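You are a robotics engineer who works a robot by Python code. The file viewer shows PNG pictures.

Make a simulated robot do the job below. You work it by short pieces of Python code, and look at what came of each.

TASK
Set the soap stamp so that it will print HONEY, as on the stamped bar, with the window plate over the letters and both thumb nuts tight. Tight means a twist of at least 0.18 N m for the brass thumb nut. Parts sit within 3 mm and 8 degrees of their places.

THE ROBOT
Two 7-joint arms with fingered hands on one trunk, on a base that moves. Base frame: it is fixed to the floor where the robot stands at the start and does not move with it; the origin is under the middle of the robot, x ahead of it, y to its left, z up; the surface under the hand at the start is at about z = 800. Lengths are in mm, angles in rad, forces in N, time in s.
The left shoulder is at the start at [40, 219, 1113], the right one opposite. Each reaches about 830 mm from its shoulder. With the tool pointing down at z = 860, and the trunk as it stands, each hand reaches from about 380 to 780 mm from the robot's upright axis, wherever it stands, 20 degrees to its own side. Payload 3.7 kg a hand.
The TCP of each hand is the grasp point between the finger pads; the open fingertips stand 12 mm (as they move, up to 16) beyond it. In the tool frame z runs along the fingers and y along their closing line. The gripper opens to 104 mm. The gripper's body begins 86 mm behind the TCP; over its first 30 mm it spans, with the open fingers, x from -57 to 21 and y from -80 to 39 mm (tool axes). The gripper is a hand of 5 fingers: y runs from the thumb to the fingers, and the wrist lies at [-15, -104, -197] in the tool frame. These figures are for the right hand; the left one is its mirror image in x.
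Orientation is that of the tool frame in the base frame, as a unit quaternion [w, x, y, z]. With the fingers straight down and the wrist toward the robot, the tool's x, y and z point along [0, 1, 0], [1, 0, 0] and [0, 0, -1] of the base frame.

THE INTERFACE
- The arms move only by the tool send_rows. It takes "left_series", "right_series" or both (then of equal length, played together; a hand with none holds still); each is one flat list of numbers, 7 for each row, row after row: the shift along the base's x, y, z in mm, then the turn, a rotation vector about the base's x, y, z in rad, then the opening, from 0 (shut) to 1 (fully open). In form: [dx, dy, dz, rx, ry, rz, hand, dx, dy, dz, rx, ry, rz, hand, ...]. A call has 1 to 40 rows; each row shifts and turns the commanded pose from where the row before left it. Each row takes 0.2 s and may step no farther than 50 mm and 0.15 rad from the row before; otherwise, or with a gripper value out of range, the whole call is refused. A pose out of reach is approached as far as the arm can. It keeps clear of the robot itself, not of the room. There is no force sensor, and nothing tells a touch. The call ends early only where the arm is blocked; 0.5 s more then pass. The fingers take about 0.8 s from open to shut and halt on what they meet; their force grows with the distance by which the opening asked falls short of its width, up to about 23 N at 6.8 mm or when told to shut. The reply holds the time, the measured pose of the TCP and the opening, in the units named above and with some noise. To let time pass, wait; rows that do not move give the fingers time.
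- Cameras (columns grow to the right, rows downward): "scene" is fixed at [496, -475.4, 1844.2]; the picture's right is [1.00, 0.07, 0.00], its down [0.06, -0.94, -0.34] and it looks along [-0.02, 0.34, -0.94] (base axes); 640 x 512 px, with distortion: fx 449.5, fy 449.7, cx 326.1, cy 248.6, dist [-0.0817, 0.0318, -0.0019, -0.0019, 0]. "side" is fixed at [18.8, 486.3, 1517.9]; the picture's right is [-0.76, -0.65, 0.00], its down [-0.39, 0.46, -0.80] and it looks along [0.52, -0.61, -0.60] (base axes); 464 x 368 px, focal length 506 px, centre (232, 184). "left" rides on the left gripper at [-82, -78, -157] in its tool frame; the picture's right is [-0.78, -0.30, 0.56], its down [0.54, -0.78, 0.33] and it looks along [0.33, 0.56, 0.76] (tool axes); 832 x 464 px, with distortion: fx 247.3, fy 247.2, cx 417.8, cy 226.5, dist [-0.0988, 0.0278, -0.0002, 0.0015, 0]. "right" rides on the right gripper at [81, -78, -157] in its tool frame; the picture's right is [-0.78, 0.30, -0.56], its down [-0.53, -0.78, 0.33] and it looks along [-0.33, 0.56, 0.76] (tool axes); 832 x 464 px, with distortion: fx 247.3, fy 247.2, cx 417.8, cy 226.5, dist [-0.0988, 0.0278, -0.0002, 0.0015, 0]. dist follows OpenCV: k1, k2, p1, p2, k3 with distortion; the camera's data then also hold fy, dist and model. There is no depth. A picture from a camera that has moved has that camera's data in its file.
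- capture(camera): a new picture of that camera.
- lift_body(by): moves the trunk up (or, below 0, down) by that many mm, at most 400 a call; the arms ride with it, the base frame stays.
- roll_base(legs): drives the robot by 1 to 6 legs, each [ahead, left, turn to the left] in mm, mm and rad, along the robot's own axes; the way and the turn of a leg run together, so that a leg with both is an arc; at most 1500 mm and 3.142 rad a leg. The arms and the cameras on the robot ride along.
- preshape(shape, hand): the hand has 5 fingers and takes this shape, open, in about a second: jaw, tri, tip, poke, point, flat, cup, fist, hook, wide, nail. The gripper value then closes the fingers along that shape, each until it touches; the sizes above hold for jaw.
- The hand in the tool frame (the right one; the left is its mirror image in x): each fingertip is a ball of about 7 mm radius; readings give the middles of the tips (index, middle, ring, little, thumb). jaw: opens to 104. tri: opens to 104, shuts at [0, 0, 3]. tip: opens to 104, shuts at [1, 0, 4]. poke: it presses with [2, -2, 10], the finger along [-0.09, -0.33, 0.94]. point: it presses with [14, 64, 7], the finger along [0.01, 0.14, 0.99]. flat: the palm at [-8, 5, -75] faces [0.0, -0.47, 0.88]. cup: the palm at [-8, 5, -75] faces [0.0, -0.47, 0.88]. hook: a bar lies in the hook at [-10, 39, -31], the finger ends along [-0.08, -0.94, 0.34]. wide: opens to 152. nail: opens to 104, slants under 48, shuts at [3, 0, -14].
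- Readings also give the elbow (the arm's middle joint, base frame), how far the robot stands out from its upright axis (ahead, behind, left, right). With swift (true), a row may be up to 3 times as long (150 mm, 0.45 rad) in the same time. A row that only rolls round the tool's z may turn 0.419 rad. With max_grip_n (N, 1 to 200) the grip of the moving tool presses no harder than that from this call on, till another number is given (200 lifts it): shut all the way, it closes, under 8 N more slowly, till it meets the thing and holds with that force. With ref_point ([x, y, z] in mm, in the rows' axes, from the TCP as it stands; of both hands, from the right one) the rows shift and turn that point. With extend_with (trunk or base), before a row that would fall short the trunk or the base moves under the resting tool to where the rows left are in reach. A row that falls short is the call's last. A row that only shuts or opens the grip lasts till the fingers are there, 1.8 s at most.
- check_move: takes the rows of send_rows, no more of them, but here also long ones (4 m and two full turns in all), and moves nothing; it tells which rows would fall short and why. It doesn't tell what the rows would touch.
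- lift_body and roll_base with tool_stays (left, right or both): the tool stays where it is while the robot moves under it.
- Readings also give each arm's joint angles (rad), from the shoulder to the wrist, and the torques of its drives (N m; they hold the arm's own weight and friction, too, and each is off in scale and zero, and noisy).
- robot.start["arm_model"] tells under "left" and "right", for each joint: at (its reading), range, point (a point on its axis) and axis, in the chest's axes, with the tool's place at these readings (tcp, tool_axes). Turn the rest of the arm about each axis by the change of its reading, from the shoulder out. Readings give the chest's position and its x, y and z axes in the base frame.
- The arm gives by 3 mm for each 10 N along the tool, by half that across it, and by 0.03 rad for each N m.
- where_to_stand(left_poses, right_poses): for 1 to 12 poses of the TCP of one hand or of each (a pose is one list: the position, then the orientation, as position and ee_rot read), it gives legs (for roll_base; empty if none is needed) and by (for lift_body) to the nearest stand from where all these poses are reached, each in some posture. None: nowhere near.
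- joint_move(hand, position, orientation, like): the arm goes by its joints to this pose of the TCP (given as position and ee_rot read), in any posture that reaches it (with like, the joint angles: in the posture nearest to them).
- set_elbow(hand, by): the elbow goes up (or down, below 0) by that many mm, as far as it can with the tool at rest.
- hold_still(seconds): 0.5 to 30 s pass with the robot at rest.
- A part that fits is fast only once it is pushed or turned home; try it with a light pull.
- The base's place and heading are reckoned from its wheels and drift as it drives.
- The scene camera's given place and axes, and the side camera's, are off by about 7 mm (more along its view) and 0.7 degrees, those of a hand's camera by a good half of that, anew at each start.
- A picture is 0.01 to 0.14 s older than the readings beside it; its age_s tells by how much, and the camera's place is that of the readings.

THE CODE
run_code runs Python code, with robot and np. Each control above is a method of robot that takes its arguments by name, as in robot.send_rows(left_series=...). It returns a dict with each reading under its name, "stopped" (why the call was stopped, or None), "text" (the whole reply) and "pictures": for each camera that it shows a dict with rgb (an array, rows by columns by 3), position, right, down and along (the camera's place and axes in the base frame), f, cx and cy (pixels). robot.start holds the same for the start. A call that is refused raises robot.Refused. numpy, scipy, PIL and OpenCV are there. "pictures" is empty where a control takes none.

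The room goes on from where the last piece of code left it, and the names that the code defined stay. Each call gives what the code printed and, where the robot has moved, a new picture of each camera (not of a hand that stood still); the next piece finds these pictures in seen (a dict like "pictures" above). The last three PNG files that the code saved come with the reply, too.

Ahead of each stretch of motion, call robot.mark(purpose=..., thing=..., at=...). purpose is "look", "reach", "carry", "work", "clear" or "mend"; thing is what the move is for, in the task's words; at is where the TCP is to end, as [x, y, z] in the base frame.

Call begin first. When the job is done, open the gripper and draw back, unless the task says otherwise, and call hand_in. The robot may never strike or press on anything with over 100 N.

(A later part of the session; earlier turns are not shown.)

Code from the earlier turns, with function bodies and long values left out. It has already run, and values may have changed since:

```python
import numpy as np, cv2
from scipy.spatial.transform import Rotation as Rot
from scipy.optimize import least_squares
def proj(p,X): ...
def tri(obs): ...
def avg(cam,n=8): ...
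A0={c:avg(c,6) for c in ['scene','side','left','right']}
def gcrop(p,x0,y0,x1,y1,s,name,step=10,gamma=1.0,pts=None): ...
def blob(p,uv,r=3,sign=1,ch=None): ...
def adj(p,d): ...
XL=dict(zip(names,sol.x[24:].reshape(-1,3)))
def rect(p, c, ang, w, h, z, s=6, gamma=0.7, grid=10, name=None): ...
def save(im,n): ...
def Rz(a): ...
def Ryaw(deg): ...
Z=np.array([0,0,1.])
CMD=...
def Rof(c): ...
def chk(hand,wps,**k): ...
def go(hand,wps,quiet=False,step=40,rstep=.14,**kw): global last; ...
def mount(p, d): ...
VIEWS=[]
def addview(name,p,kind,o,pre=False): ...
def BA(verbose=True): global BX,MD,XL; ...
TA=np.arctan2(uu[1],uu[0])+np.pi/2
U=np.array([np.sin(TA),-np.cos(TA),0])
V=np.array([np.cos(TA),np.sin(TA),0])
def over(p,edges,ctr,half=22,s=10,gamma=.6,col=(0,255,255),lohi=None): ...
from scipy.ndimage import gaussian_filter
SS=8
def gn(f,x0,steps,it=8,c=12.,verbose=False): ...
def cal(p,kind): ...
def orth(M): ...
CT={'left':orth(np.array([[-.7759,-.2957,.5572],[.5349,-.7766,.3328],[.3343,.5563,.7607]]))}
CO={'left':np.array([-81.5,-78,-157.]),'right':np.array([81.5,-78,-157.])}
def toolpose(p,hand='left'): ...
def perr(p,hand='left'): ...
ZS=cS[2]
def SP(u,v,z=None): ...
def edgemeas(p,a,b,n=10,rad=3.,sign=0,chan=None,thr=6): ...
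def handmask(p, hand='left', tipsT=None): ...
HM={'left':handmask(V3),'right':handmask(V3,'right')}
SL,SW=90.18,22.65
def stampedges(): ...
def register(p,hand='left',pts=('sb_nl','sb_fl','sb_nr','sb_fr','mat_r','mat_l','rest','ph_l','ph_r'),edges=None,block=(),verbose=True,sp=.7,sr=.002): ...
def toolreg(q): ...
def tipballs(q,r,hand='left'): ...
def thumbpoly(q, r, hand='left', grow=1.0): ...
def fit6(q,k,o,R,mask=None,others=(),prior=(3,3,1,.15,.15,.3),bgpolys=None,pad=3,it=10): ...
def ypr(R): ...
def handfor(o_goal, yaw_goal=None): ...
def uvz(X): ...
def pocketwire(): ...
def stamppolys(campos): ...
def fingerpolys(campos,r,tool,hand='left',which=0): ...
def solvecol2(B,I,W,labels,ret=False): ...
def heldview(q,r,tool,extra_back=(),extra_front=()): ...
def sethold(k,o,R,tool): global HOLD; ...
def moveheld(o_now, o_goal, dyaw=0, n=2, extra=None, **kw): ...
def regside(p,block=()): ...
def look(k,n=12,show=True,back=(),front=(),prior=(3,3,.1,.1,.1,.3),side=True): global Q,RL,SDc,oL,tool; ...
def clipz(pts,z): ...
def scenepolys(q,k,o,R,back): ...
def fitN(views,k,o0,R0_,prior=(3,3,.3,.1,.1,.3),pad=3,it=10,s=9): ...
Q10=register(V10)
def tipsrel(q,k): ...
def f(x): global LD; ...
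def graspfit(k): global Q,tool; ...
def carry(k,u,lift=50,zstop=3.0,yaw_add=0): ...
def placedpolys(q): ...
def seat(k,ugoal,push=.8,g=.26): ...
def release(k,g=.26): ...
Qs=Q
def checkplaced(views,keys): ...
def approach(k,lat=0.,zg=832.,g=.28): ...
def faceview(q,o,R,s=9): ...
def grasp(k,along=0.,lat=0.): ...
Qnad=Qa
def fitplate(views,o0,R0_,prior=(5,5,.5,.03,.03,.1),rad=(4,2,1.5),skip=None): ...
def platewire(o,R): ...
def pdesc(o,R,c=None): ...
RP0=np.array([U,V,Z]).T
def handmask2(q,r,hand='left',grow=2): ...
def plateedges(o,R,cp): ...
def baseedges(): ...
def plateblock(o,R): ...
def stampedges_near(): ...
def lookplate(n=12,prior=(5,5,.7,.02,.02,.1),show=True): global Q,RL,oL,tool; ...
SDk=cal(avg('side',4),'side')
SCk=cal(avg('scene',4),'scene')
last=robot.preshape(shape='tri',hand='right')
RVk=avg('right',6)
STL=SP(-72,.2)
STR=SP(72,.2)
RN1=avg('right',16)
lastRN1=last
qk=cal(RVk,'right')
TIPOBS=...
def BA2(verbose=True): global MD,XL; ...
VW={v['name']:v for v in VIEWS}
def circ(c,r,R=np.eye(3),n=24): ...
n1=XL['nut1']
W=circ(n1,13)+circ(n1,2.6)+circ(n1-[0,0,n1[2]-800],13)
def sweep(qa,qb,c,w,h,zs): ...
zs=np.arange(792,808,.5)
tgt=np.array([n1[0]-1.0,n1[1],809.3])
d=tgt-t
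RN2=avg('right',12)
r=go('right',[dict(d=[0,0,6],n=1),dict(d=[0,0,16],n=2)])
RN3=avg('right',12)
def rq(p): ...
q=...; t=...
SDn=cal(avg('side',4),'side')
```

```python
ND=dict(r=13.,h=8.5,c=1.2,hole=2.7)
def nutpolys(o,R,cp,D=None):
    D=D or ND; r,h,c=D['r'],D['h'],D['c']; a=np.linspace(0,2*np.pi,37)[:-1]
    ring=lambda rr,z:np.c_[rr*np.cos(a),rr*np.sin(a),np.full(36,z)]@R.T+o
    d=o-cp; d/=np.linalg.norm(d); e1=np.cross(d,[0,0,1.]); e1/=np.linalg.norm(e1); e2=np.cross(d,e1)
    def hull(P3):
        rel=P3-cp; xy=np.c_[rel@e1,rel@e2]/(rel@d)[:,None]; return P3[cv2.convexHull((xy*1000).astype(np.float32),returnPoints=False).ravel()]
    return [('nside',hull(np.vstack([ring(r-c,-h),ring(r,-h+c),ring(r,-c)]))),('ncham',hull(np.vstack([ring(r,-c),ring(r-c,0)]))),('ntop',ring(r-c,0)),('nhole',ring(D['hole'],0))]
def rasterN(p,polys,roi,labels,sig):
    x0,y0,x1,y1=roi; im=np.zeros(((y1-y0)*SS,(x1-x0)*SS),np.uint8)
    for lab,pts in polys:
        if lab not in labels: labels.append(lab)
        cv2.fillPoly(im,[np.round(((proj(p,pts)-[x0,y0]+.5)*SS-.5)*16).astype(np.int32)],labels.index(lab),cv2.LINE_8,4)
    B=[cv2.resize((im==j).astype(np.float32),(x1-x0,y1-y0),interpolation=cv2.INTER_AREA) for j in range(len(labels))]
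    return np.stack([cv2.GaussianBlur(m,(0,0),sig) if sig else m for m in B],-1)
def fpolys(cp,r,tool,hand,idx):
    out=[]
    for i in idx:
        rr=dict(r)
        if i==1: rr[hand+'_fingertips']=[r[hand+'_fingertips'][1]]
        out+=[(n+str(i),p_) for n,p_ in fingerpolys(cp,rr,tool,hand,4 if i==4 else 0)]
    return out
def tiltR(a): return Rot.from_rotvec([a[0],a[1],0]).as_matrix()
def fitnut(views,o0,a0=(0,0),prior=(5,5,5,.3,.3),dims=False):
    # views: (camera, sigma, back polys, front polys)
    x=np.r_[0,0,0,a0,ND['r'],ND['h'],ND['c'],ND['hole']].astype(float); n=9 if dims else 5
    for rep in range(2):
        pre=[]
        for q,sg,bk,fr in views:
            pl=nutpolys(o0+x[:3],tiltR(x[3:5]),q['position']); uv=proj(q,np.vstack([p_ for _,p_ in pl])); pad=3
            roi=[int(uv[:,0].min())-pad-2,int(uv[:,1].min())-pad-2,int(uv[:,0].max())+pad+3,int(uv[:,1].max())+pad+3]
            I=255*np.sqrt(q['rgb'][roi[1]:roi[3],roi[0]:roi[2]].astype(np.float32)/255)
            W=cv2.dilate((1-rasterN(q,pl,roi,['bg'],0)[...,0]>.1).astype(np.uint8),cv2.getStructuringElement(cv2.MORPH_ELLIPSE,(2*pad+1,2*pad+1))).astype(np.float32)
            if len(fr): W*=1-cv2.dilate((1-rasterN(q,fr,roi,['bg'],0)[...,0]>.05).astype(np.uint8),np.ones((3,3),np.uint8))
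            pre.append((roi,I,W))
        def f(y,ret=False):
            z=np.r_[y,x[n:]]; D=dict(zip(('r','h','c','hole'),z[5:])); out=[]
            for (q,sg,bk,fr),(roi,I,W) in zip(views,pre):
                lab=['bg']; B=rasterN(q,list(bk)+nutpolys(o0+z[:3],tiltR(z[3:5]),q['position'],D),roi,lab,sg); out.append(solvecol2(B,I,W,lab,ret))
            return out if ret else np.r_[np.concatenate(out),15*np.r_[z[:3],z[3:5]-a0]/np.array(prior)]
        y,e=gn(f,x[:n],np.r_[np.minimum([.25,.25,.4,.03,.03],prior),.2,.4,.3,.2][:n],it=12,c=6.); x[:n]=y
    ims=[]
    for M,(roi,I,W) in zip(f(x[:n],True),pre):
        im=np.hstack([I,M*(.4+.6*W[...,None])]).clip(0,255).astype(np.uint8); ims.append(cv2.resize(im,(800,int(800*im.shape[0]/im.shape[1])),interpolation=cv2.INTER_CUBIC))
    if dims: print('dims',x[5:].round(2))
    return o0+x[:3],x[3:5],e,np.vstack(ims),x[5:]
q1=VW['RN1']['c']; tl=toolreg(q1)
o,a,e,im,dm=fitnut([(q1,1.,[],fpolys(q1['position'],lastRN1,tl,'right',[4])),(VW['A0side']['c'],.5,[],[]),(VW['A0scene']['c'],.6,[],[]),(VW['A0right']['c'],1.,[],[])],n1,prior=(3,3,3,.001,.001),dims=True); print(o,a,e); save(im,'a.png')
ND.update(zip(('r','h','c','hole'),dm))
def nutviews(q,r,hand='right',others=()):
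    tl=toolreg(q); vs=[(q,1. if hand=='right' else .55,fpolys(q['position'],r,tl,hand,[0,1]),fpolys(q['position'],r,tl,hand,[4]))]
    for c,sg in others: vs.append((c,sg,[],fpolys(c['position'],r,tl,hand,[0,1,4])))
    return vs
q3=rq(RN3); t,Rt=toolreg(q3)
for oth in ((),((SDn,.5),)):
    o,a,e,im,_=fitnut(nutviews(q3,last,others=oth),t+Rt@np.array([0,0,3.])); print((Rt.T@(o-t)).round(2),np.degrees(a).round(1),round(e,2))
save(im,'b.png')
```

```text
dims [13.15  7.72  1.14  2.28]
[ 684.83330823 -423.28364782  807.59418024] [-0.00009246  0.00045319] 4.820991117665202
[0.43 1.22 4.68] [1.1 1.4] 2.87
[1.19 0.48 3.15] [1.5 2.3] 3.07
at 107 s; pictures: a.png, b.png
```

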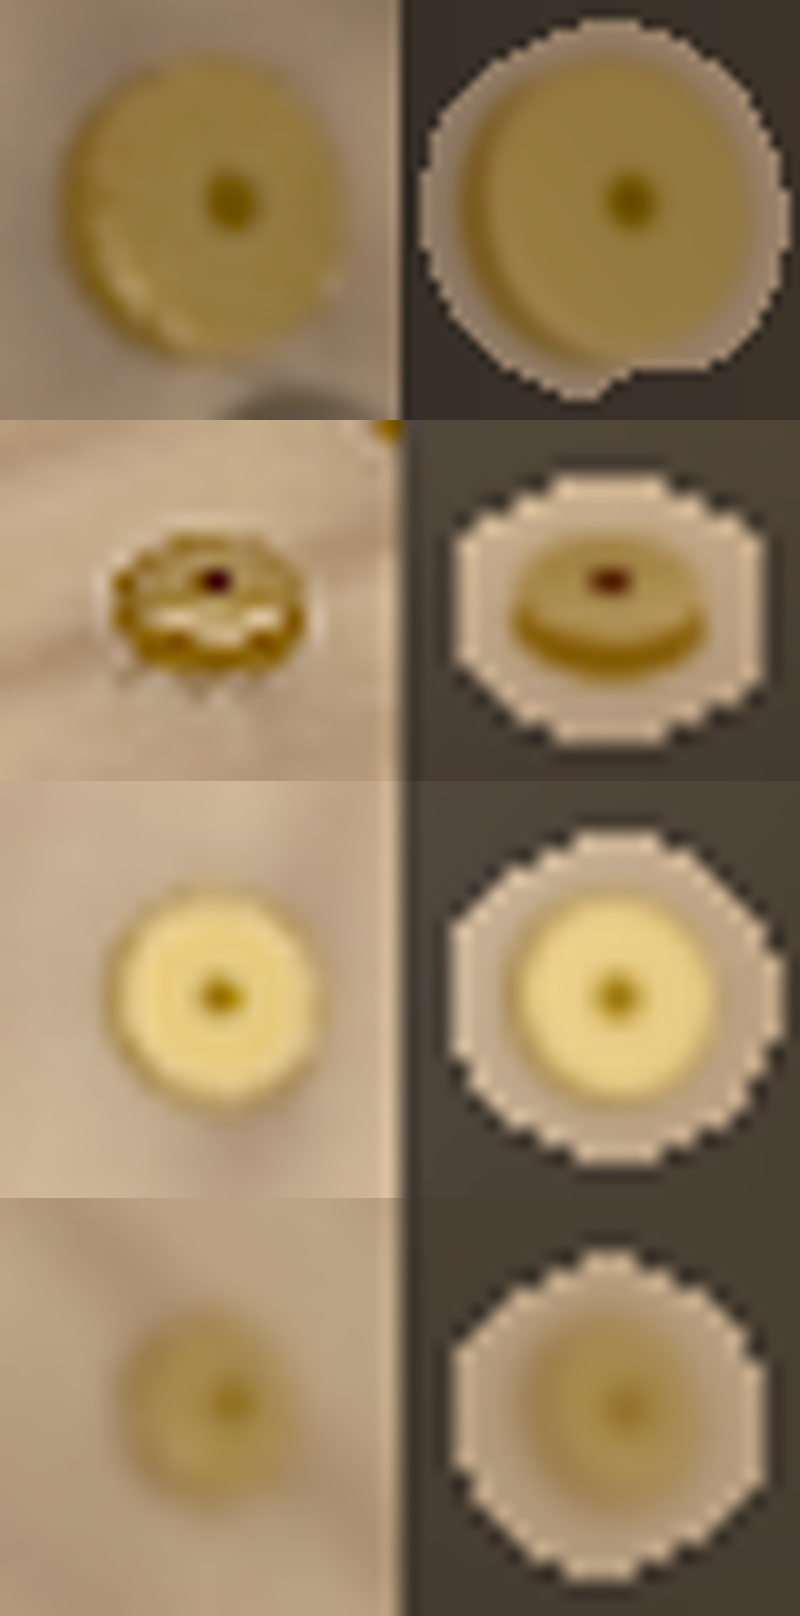

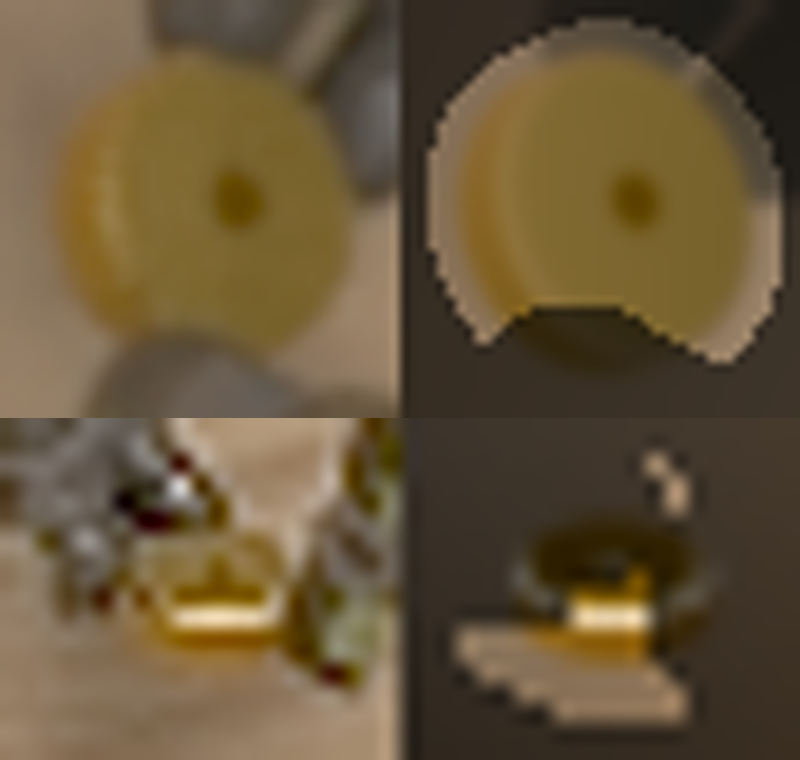

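```python
HR=dict(o=np.array([.7,.9,4.2]))
goal=STL+[0,0,14.4+5+ND['h']]-Ryaw(45)@HR['o']; print(goal)
p0=CMD['right']['p']
wps=[dict(d=[-2,4,30],n=1),dict(d=[-10,25,28],yaw=2,n=1),dict(d=[-14,40,14],yaw=5,n=1),dict(p=np.r_[goal[:2],900]+[10,-28,0],yaw=42,step=45),dict(p=np.r_[goal[:2],886]+[2,-5,0],yaw=45,n=1),dict(p=goal+[0,0,8],n=1),dict(p=goal,n=1)]
chk('right',wps); r=go('right',wps); print(r['right_fingertips'],r['right_joint angles'])
RS1=avg('right',16); Lk=avg('left',10); SDn=cal(avg('side',4),'side')
q=rq(RS1)
save(over(q,pocketwire()[4:],SP(-20,0,835),half=(150,110),s=4,gamma=.7),'a.png')
Qk=register(Lk,pts=('sb_nl','sb_fl'),edges=stampedges_near())
save(np.hstack([over(Qk,[],STL+[0,0,15],half=30,s=9,gamma=.7),over(SDn,[],STL+[0,0,15],half=30,s=9,gamma=.7)]),'b.png')
```

```text
[463.75161186 208.4617569  858.44022734]
19 every row is in reach
right t 112.4 cmd [463.8 208.5 858.4] 45.0 err [-0.6 -0.9  1.1] [0.004 0.    0.004] w 16.9 stop None
[[7.7, 14.2, 4.0], [-8.3, 12.2, 4.3], [-25.3, -3.8, -64.4], [-36.8, -4.7, -70.0], [0.2, -18.8, 3.0]] [1.339, -0.08, -1.524, 1.597, -2.316, 1.23, -2.192]
reg [ 0.16 -0.06  0.11] [ 0.001  -0.0001 -0.0065] {'sb_nl': 0.6, 'sb_fl': 0.1} 22 edge rms 0.66
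at 112 s; pictures: scene, right, side, a.png, b.png
```

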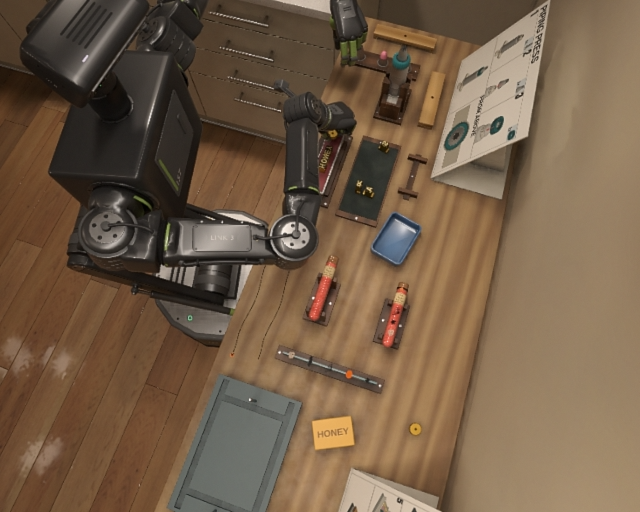

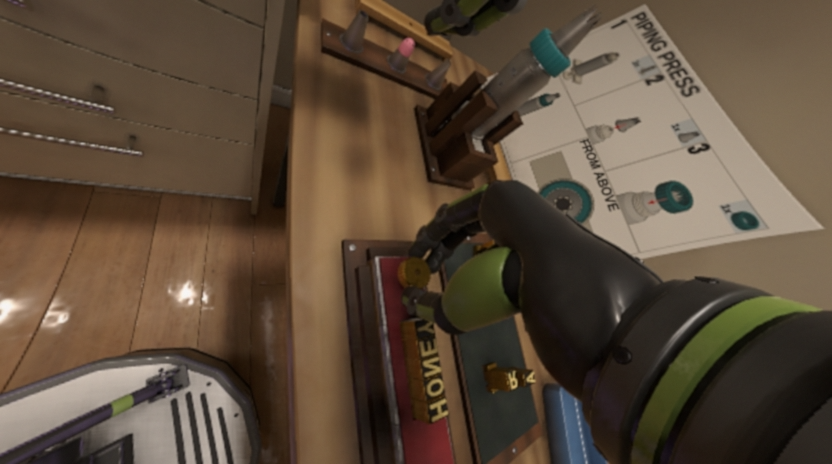

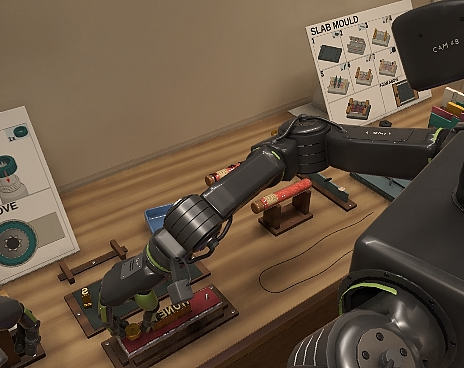

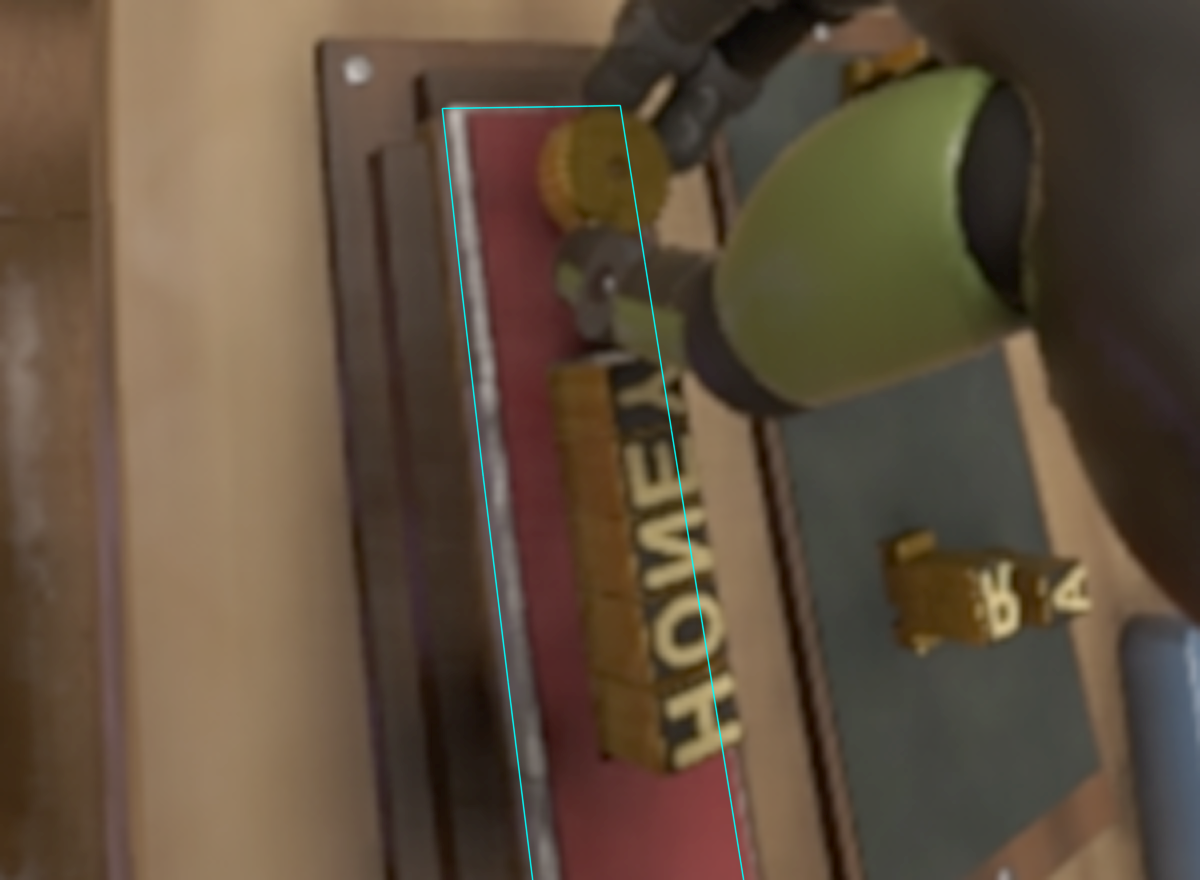

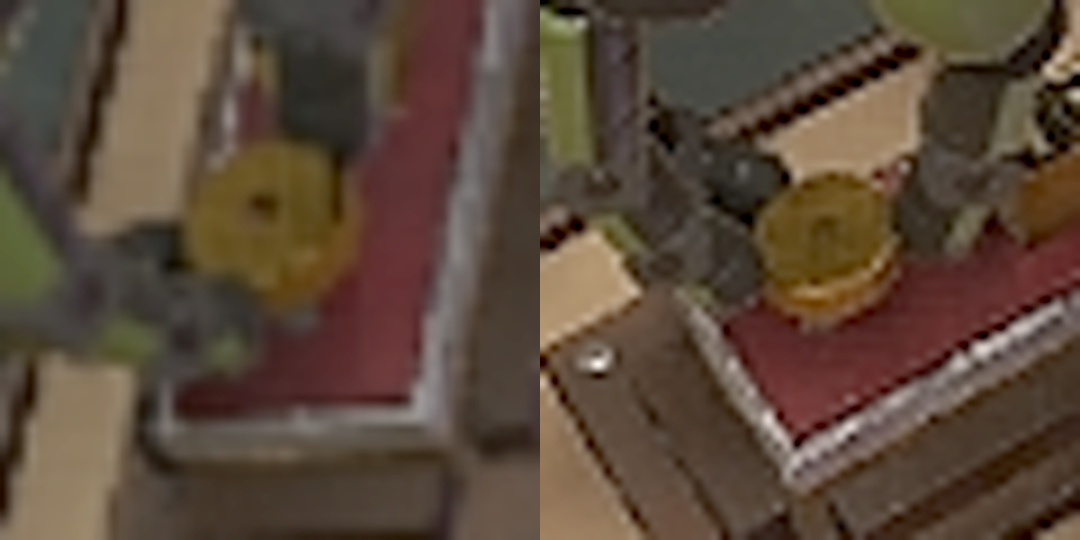

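```python
def regany(p,hand,pts,edges,blocks,mask=None,verbose=True):
    keep=HM[hand]
    if mask is not None: HM[hand]=mask
    q=register(p,hand,pts=pts,edges=edges,block=blocks,verbose=verbose); HM[hand]=keep; return q
def handblock(cp,r,tool,hand):
    t,Rt=tool; sx=1 if hand=='right' else -1
    box=np.array([[x*sx,y,z] for x in(-60,26) for y in(-82,62) for z in(-130,-25)]+[[x*sx,y,z] for x in(-60,30) for y in(-150,-60) for z in(-240,-130)])@Rt.T+t
    out=fpolys(cp,r,tool,hand,[0,1,4]); d=t-cp; d/=np.linalg.norm(d); e1=np.cross(d,Z); e1/=np.linalg.norm(e1); e2=np.cross(d,e1)
    rel=box-cp; xy=np.c_[rel@e1,rel@e2]/(rel@d)[:,None]
    return out+[('hand',box[cv2.convexHull((xy*1000).astype(np.float32),returnPoints=False).ravel()])]
q=rq(RS1)
QR=regany(RS1,'right',('sb_nl','mat_l','mat_r'),[(SP(-SL,-SW),SP(60,-SW),20),(SP(-SL,0),SP(-SL,-SW),4)],[],handmask2(q,last,'right'))
tl=toolreg(QR); print(tl[0])
QL=regany(Lk,'left',('sb_nl','sb_fl','sb_nr','mat_l','rest'),[(SP(-SL,-SW),SP(SL,-SW),20),(SP(-SL,15),SP(-SL,-SW),6)],[])
def regside2(p,keys):
    q0=cal(p,'side'); ref=SDk   # side camera is fixed: offset found once from the unobstructed picture
    return adj(q0,SIDEOFF)
E=[e for a,b,n in stampedges_near()+[(SP(-SL,SW),SP(-SL,-8),5)] for e in edgemeas(SDk,a,b,n,1.5,sign=1,thr=15)]
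SDk=cal(dict(SDk,**{k:A0['side'][k] for k in('position','right','down','along')}),'side')
pt={k:blob(SDk,proj(SDk,XL[k]),3) for k in('sb_nl','sb_fl','sb_nr','mat_l','mat_r')}
print({k:(proj(SDk,XL[k])-v).round(2) for k,v in pt.items()})
o0=tl[0]+tl[1]@HR['o']; print('pred',uvz(o0))
views=nutviews(QR,last); vL=(QL,.55,[],fpolys(QL['position'],last,tl,'right',[0,1])); vS=(SDn,.5,fpolys(SDn['position'],last,tl,'right',[0,1,4]),[])
for vs in (views,views+[vL],views+[vS],views+[vL,vS]):
    o,a,e,im,_=fitnut(vs,o0); print(uvz(o),np.degrees(a).round(1),'bottom',uvz(o-ND['h']*tiltR(a)[:,2]),round(e,2))
save(im,'b.png')
stud=lambda c:circ(c+[0,0,4.6],2.5)+circ(c+[0,0,14.4],2.5)
W=circ(o,ND['r']-1,tiltR(a))+circ(o,2.4,tiltR(a))+stud(STL)+pocketwire()[4:]
save(np.vstack([np.hstack([over(c,e,STL+[0,0,15],half=h_,s=s_,gamma=.7) for c,h_,s_ in((QR,40,5),(QL,25,8),(SDn,25,8))]) for e in([],W)]),'a.png')
```

```text
reg [-1.31 -0.11 -0.32] [-0.0006 -0.0013  0.0006] {'sb_nl': 1.1, 'mat_r': 0.1} 16 edge rms 0.23
[462.1797807  206.86468838 858.51705626]
reg [ 0.58 -0.06  0.01] [ 0.0005 -0.0011 -0.0034] {'sb_nl': 0.3, 'sb_fl': 0.3, 'sb_nr': 0.8, 'mat_l': 0.2, 'rest': 0.9} 14 edge rms 0.65
Traceback (most recent call last):
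  File "code74", line 21, in <module>
    pt={k:blob(SDk,proj(SDk,XL[k]),3) for k in('sb_nl','sb_fl','sb_nr','mat_l','mat_r')}
          ~~~~^^^^^^^^^^^^^^^^^^^^^^^
  File "code4", line 9, in blob
    bg=np.median(np.r_[w[0],w[-1],w[:,0],w[:,-1]])
                       ~^^^
IndexError: index 0 is out of bounds for axis 0 with size 0
at 112 s; pictures: none, as the robot has not moved
```

```python
pt={k:blob(SDk,proj(SDk,XL[k]),3) for k in('sb_fl','sb_nr','mat_l','mat_r')}
print({k:(proj(SDk,XL[k])-v).round(2) for k,v in pt.items()}, 'near edge',np.mean([(proj(SDk,e[0])-e[1])@e[2] for e in E]).round(2))
o0=tl[0]+tl[1]@HR['o']; print('pred',uvz(o0))
views=nutviews(QR,last); vL=(QL,.55,[],fpolys(QL['position'],last,tl,'right',[0,1])); vS=(SDn,.5,fpolys(SDn['position'],last,tl,'right',[0,1,4]),[])
for vs in (views,views+[vL],views+[vS],views+[vL,vS]):
    o,a,e,im,_=fitnut(vs,o0); print(uvz(o),np.degrees(a).round(1),'bottom',uvz(o-ND['h']*tiltR(a)[:,2]),round(e,2))
save(im,'b.png')
stud=lambda c:circ(c+[0,0,4.6],2.5)+circ(c+[0,0,14.4],2.5)
W=circ(o,ND['r']-1,tiltR(a))+circ(o,2.4,tiltR(a))+stud(STL)+pocketwire()[4:]
save(np.vstack([np.hstack([over(c,e,STL+[0,0,15],half=h_,s=s_,gamma=.7) for c,h_,s_ in((QR,40,5),(QL,25,8),(SDn,25,8))]) for e in([],W)]),'a.png')
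# stud tips from earlier calibrated views
tips_=[over(c,stud(s),s+[0,0,8],half=14,s=10,gamma=1.) for s in(STL,STR) for c in(VW['V2']['c'],Q10,Qnad,SDk)]
save(np.vstack([np.hstack(tips_[:4]),np.hstack(tips_[4:])]),'c.png')
```

```text
{'sb_fl': array([-0.24,  0.02]), 'sb_nr': array([-0.02, -0.51]), 'mat_l': array([-0.07,  0.16]), 'mat_r': array([-0.05, -0.08])} near edge -0.11
pred [-70.09  -0.97  27.2 ]
[-70.59  -0.39  25.49] [2.5 2.5] bottom [-70.84  -0.8   17.78] 5.0
[-69.93  -3.02  29.53] [1.2 5.9] bottom [-69.9   -3.83  21.85] 5.85
[-70.15  -0.89  26.95] [2.4 3.2] bottom [-70.36  -1.39  19.25] 8.7
[-70.32  -3.07  29.8 ] [-0.1  5. ] bottom [-70.15  -3.73  22.11] 8.34
at 112 s; pictures: b.png, a.png, c.png
```

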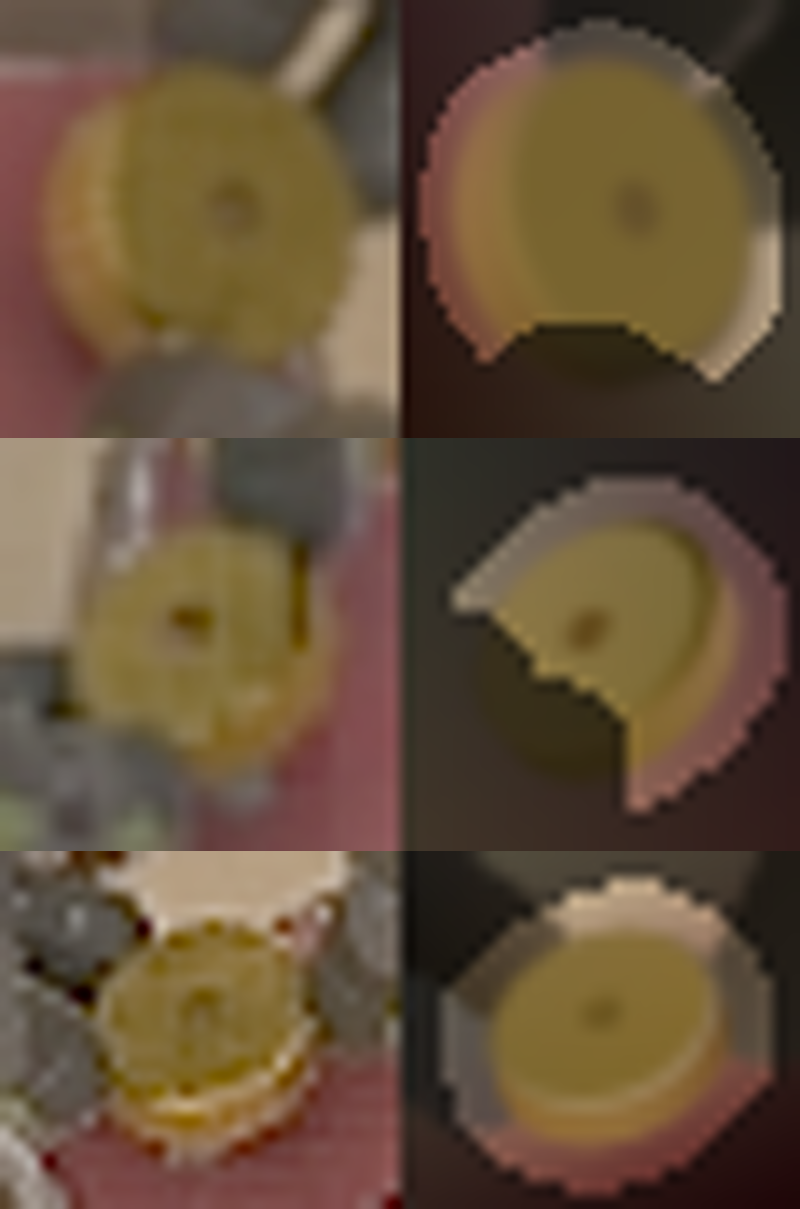

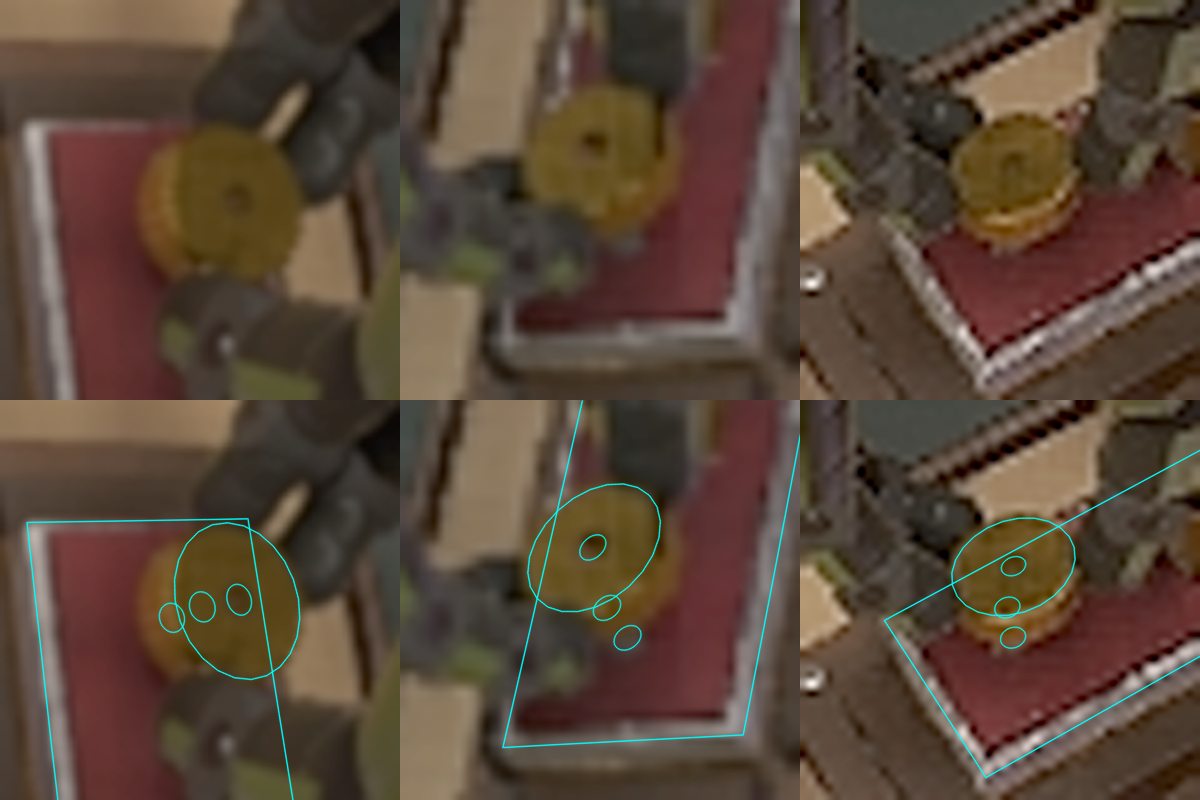

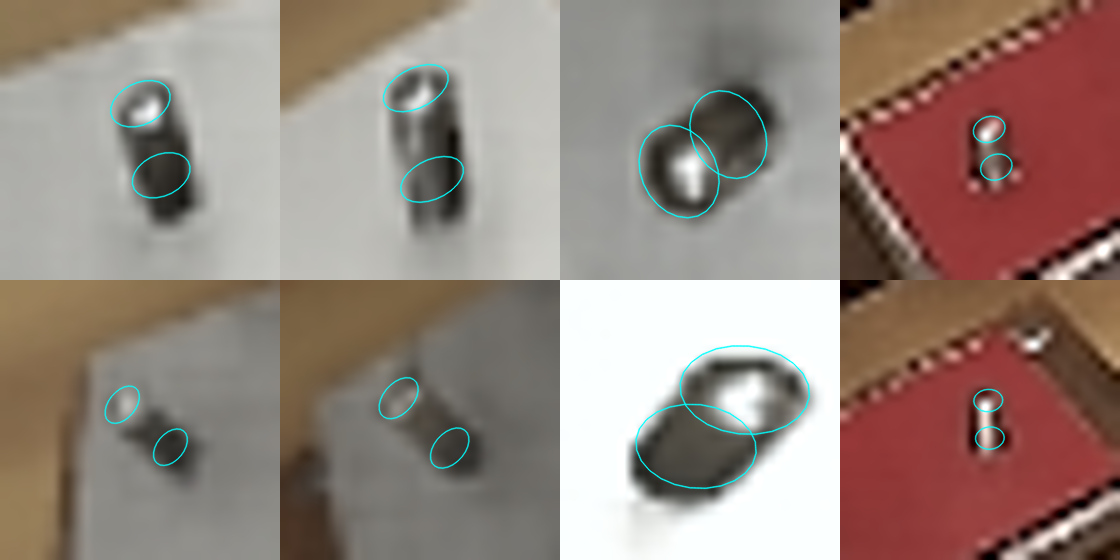

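```python
SCn=cal(avg('scene',16),'scene')
print({k:(proj(SCk,XL[k])-blob(SCk,proj(SCk,XL[k]),2)).round(2) for k in('sb_nl','sb_fl','sb_nr','sb_fr','mat_r')})
A_=SP(-70.5,-.5,ZS+26); B_=SP(-70.2,-3,ZS+29.6)
W1=circ(A_,13)+circ(A_,2.4); W2=circ(B_,13)+circ(B_,2.4)
save(np.vstack([np.hstack([over(c,e,STL+[0,0,22],half=h_,s=s_,gamma=.7) for c,h_,s_ in((SCn,12,16),(QL,16,12),(SDn,16,12))]) for e in([],W1,W2)]),'a.png')
```

```text
{'sb_nl': array([ 0.01, -0.32]), 'sb_fl': array([ 0.  , -0.34]), 'sb_nr': array([0.12, 0.12]), 'sb_fr': array([ 0.05, -0.89]), 'mat_r': array([-0.12,  0.36])}
at 112 s; pictures: a.png
```

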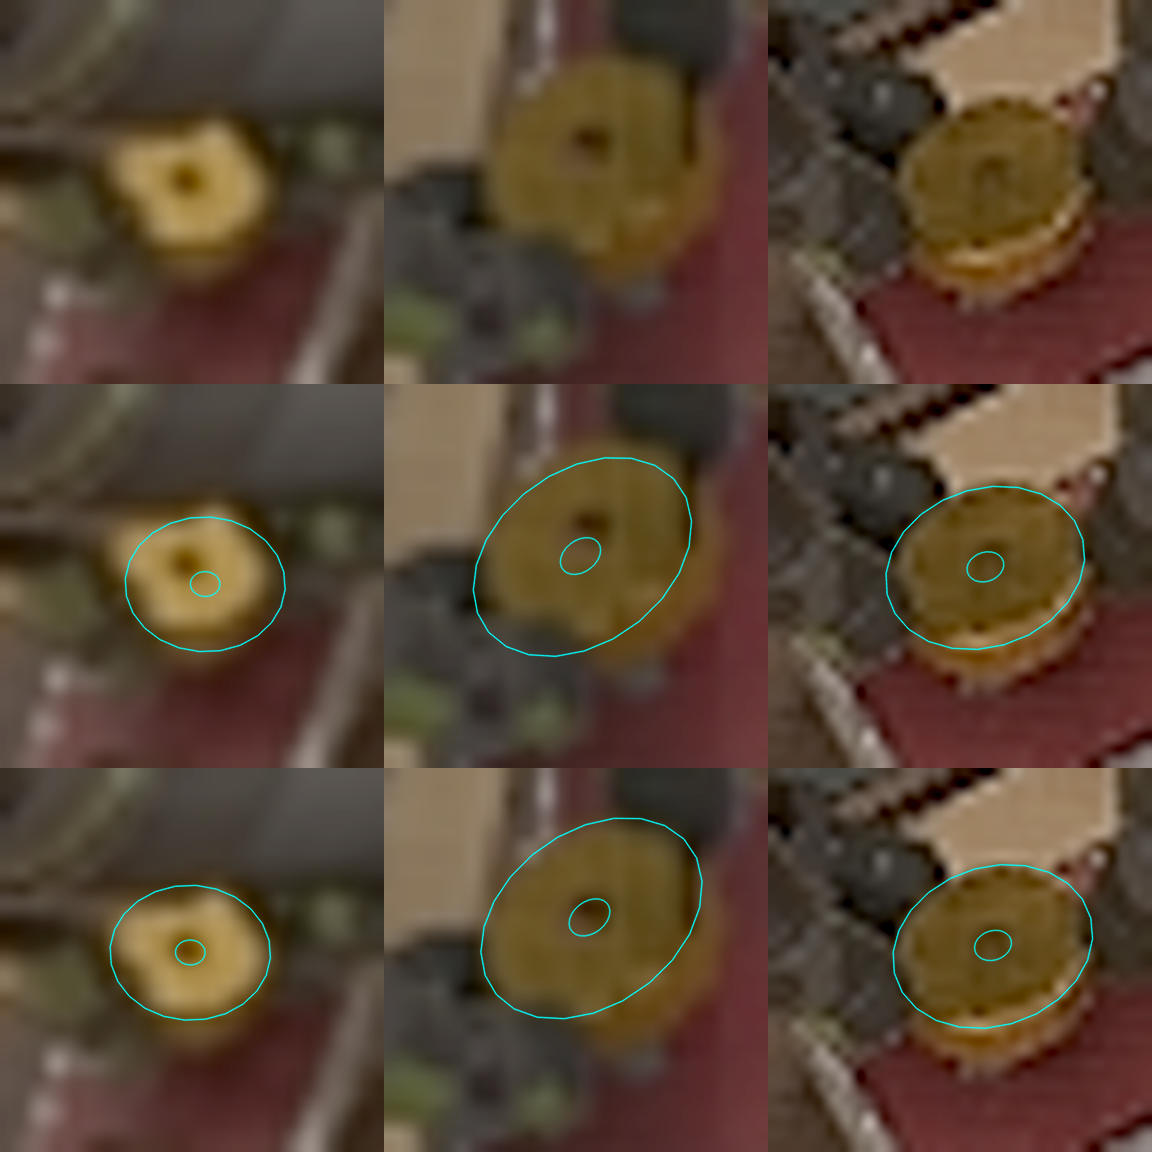

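```python
def dark(p,uv,r): 
    im=p['rgb'].astype(float); g=im[...,0]+im[...,1]-1.5*im[...,2]; return blob(np.dstack([g]*3),uv,r,-1,0)
hs=[(QR,dark(QR,proj(QR,B_),5)),(QL,dark(QL,proj(QL,B_),3)),(SDn,dark(SDn,proj(SDn,B_),2)),(SCn,dark(SCn,proj(SCn,B_),2))]
X,e=tri(hs); print(uvz(X),e)
for i in range(4):
    X2,e=tri(hs[:i]+hs[i+1:]); print('without',i,uvz(X2))
vC=(SCn,.6,[],handblock(SCn['position'],last,tl,'right')[:-1][:0])
o,a,e,im,_=fitnut(views+[vL,vS],X,prior=(.2,.2,.2,.3,.3)); print(uvz(o),np.degrees(a).round(1),'bottom',uvz(o-ND['h']*tiltR(a)[:,2]),'axis',(tiltR(a)[:,2]@RP0).round(3))
print('in tool',tl[1].T@(X-tl[0]))
```

```text
[-69.81  -3.71  30.22] [array([-0.2,  0.6]), array([ 0.3, -0.1]), array([0.5, 0.2]), array([ 0.6, -0.4])]
without 0 [-69.61  -3.69  30.05]
without 1 [-69.76  -3.89  30.27]
without 2 [-69.58  -3.9   30.1 ]
without 3 [-70.32  -3.55  30.72]
[-70.34  -3.49  30.45] [-1.4  6.4] bottom [-69.95  -4.29  22.77] axis [-0.05   0.103  0.993]
in tool [ 2.91368482 -0.76376427  1.19352548]
at 112 s; pictures: none, as the robot has not moved
```

```python
STL=SP(-72.2,.25); STR=SP(72.2,.25)
def place_state(hand,pt_now,pt_goal,w=np.zeros(3),dyaw=0.):
    # rigid move of the hand: point pt_now (rides with it) to pt_goal, extra small turn w, then turn dyaw about the vertical
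    c=CMD[hand]; Rw=Rz(np.radians(dyaw))@Rot.from_rotvec(w).as_matrix(); Rn=Rw@Rof(c); yaw=c['yaw']+dyaw
    return dict(p=pt_goal+Rw@(c['p']-pt_now),yaw=yaw,tilt=Rot.from_matrix(Rn@Ryaw(yaw).T).as_rotvec())
ax=-.035*U+.085*V+Z; w=np.cross(ax,Z)
top=SP(-70.0,-3.6,ZS+30.3)
s=place_state('right',top,STL+[0,0,14.6+2+ND['h']],w); s['n']=3
r=go('right',[s]); print(r['right_fingertips'])
def looknut(guess,use=(0,1,2,3),stud_=None,hand='right'):
    global QR,QL,SDn,SCn,tl
    p=avg('right',16); q=rq(p); stud_=STL if stud_ is None else stud_
    QR=regany(p,'right',('sb_nl','sb_nr','sb_fr','mat_l','mat_r'),[(SP(-SL,-SW),SP(SL,-SW),24),(SP(-SL,0),SP(-SL,-SW),4),(SP(SL,-SW),SP(SL,0),4)],[],handmask2(q,last,'right')); tl=toolreg(QR)
    QL=regany(avg('left',10),'left',('sb_nl','sb_fl','sb_nr','mat_l','rest'),[(SP(-SL,15),SP(-SL,-SW),6)],[],verbose=False)
    SDn=cal(avg('side',4),'side'); SCn=cal(avg('scene',10),'scene')
    cs=[(QR,5,32,6),(QL,3,16,12),(SDn,2,16,12),(SCn,2,12,16)]
    hs=[(cs[i][0],dark(cs[i][0],proj(cs[i][0],guess),cs[i][1])) for i in use]
    X,e=tri(hs); print('hole',uvz(X),e,'in tool',(tl[1].T@(X-tl[0])).round(1))
    W=circ(X,13)+circ(X,2.4)+circ(stud_+[0,0,14.4],2.5)
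    im=np.vstack([np.hstack([over(c,e,stud_+[0,0,20],half=h_,s=s_,gamma=.7) for c,_,h_,s_ in cs]) for e in([],W)]); save(im,'a.png')
    return X
X=looknut(STL+[0,0,24.3])
```

```text
right t 113.3 cmd [467.9 209.7 852.8] 45.0 err [-1.3  0.   1.3] [0.002 0.004 0.003] w 16.9 stop None
[[7.7, 14.2, 4.0], [-8.3, 12.2, 4.3], [-25.3, -3.8, -64.4], [-36.8, -4.7, -70.0], [0.2, -18.8, 3.0]]
reg [-0.87  0.14 -0.49] [-0.0018 -0.0008  0.0036] {'sb_nl': 0.6} 18 edge rms 0.24
hole [-76.43   0.47  28.38] [array([ 3.1, -5.8]), array([-2.5,  0.7]), array([-2.6, -0.5]), array([-3.8,  2.8])] in tool [ 3.9  3.6 -2.2]
at 113 s; pictures: scene, right, side, a.png
```

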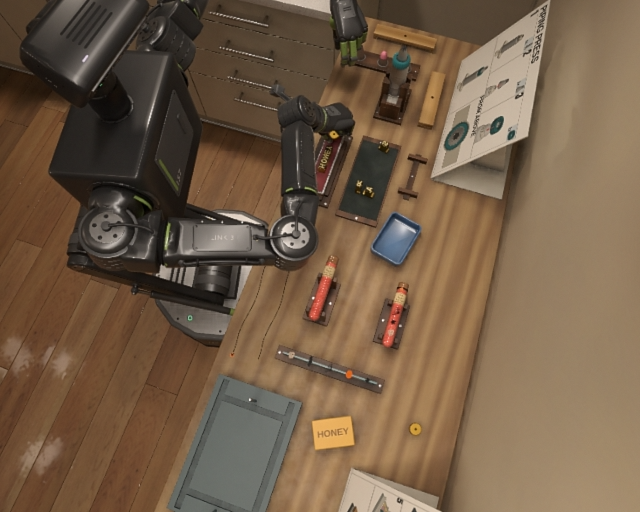

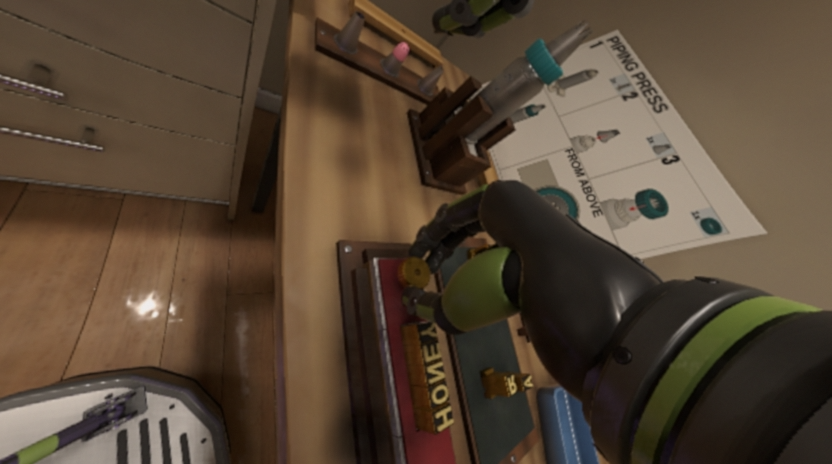

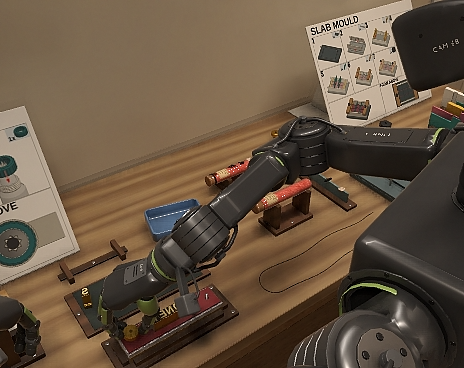

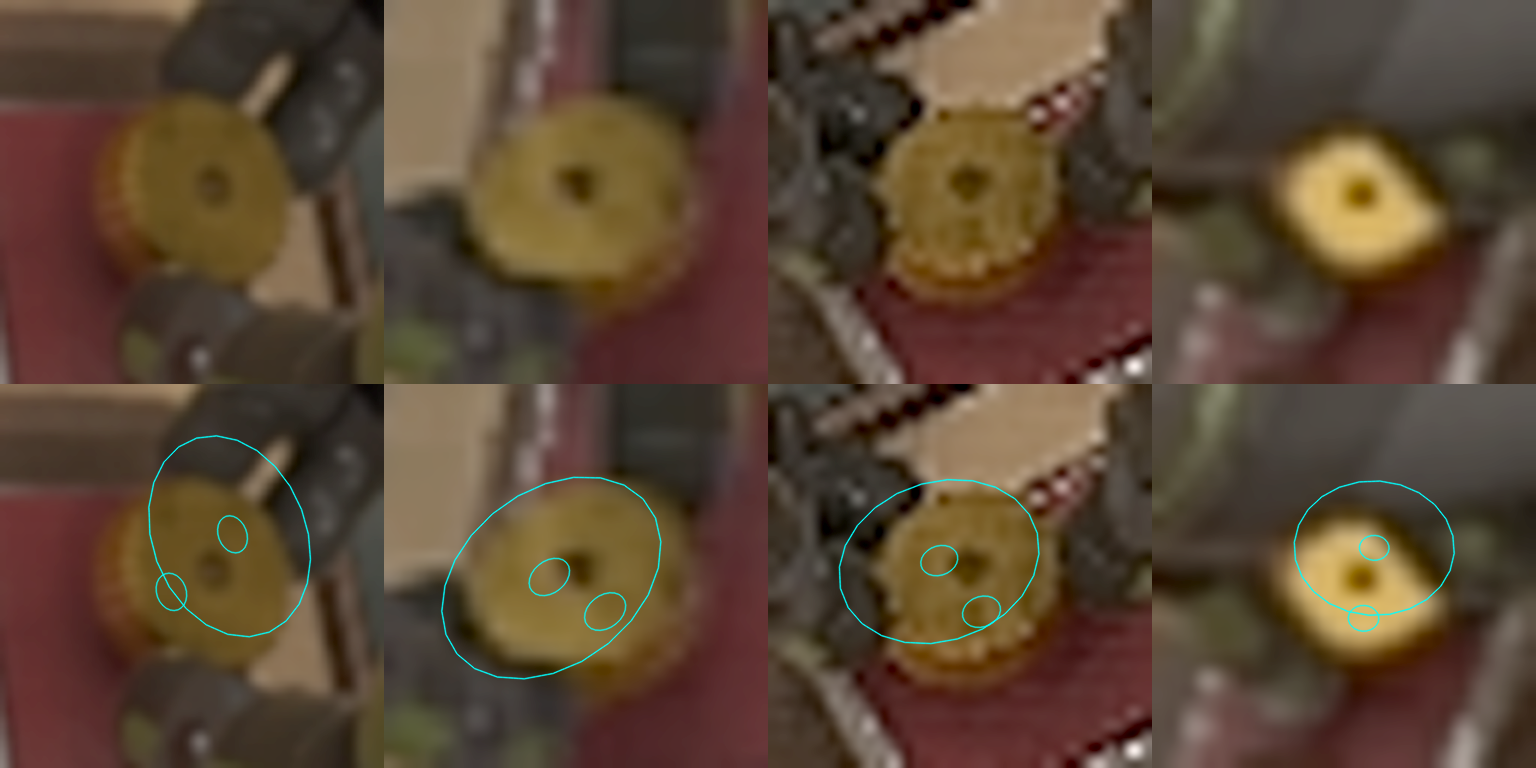

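```python
def dark(p,uv,r):
    im=p['rgb'].astype(np.float32); g=im[...,0]+im[...,1]-1.*im[...,2]; x0,y0=int(uv[0])-14,int(uv[1])-14
    c=cv2.resize(g[y0:y0+29,x0:x0+29],None,fx=8,fy=8,interpolation=cv2.INTER_CUBIC); s=r*.33*8
    d=gaussian_filter(c,s*1.6)-gaussian_filter(c,s); yy_,xx_=np.mgrid[:232,:232]; X_,Y_=x0+(xx_+.5)/8-.5,y0+(yy_+.5)/8-.5
    d[np.hypot(X_-uv[0],Y_-uv[1])>max(1.6,r*.7)]=-1e9; i=np.unravel_index(d.argmax(),d.shape); return np.array([X_[i],Y_[i]])
g=STL+[0,0,24.3]
hs=[(c,dark(c,proj(c,g),r_)) for c,r_ in((QR,5),(QL,3),(SDn,2.5),(SCn,2))]
X,e=tri(hs); print(uvz(X),e,(tl[1].T@(X-tl[0])).round(1))
for i in range(4): print('without',i,uvz(tri(hs[:i]+hs[i+1:])[0]))
vL=(QL,.55,[],fpolys(QL['position'],last,tl,'right',[0,1])); vS=(SDn,.5,fpolys(SDn['position'],last,tl,'right',[0,1,4]),[])
o,a,e,im,_=fitnut(nutviews(QR,last)+[vL,vS],X,prior=(.2,.2,.2,.3,.3)); print(uvz(o),'axis',(tiltR(a)[:,2]@RP0).round(3))
```

```text
[-72.65  -0.27  24.52] [array([-0. ,  0.3]), array([-0.3, -0.1]), array([0.1, 0.3]), array([ 0.1, -0.1])] [ 2.7 -0.3  1.4]
without 0 [-72.54  -0.24  24.42]
without 1 [-72.59  -0.19  24.69]
without 2 [-72.69  -0.39  24.3 ]
without 3 [-72.84  -0.45  24.89]
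[-72.82  -0.24  24.39] axis [-0.02  -0.014  1.   ]
at 113 s; pictures: none, as the robot has not moved
```

```python
r=go('right',[dict(d=.45*U+.5*V+[0,0,-.8],n=1),dict(d=[0,0,-4.2],n=4)]); print(r['right_fingertips'],r['right_joint torques'])
X=looknut(STL+[0,0,20.5])
```

```text
right t 114.5 cmd [468.3 209.1 847.8] 45.0 err [-1.2 -0.4  1.6] [0.003 0.006 0.001] w 16.3 stop None
[[9.0, 15.3, 3.9], [-8.6, 11.7, 3.9], [-25.3, -3.8, -64.4], [-36.8, -4.7, -70.0], [0.2, -18.8, 3.0]] [13.15, -1.2, 7.11, 1.02, -0.8, -0.52, -0.08]
reg [-1.2  -0.16 -0.64] [-0.0005 -0.0011  0.0023] {'sb_nl': 0.1} 15 edge rms 0.17
hole [-72.46   0.67  20.35] [array([1. , 1.2]), array([-0., -0.]), array([-0.2,  0.6]), array([ 0. , -0.2])] in tool [ 2.  -1.  -0.5]
at 114 s; pictures: scene, right, side, a.png
```

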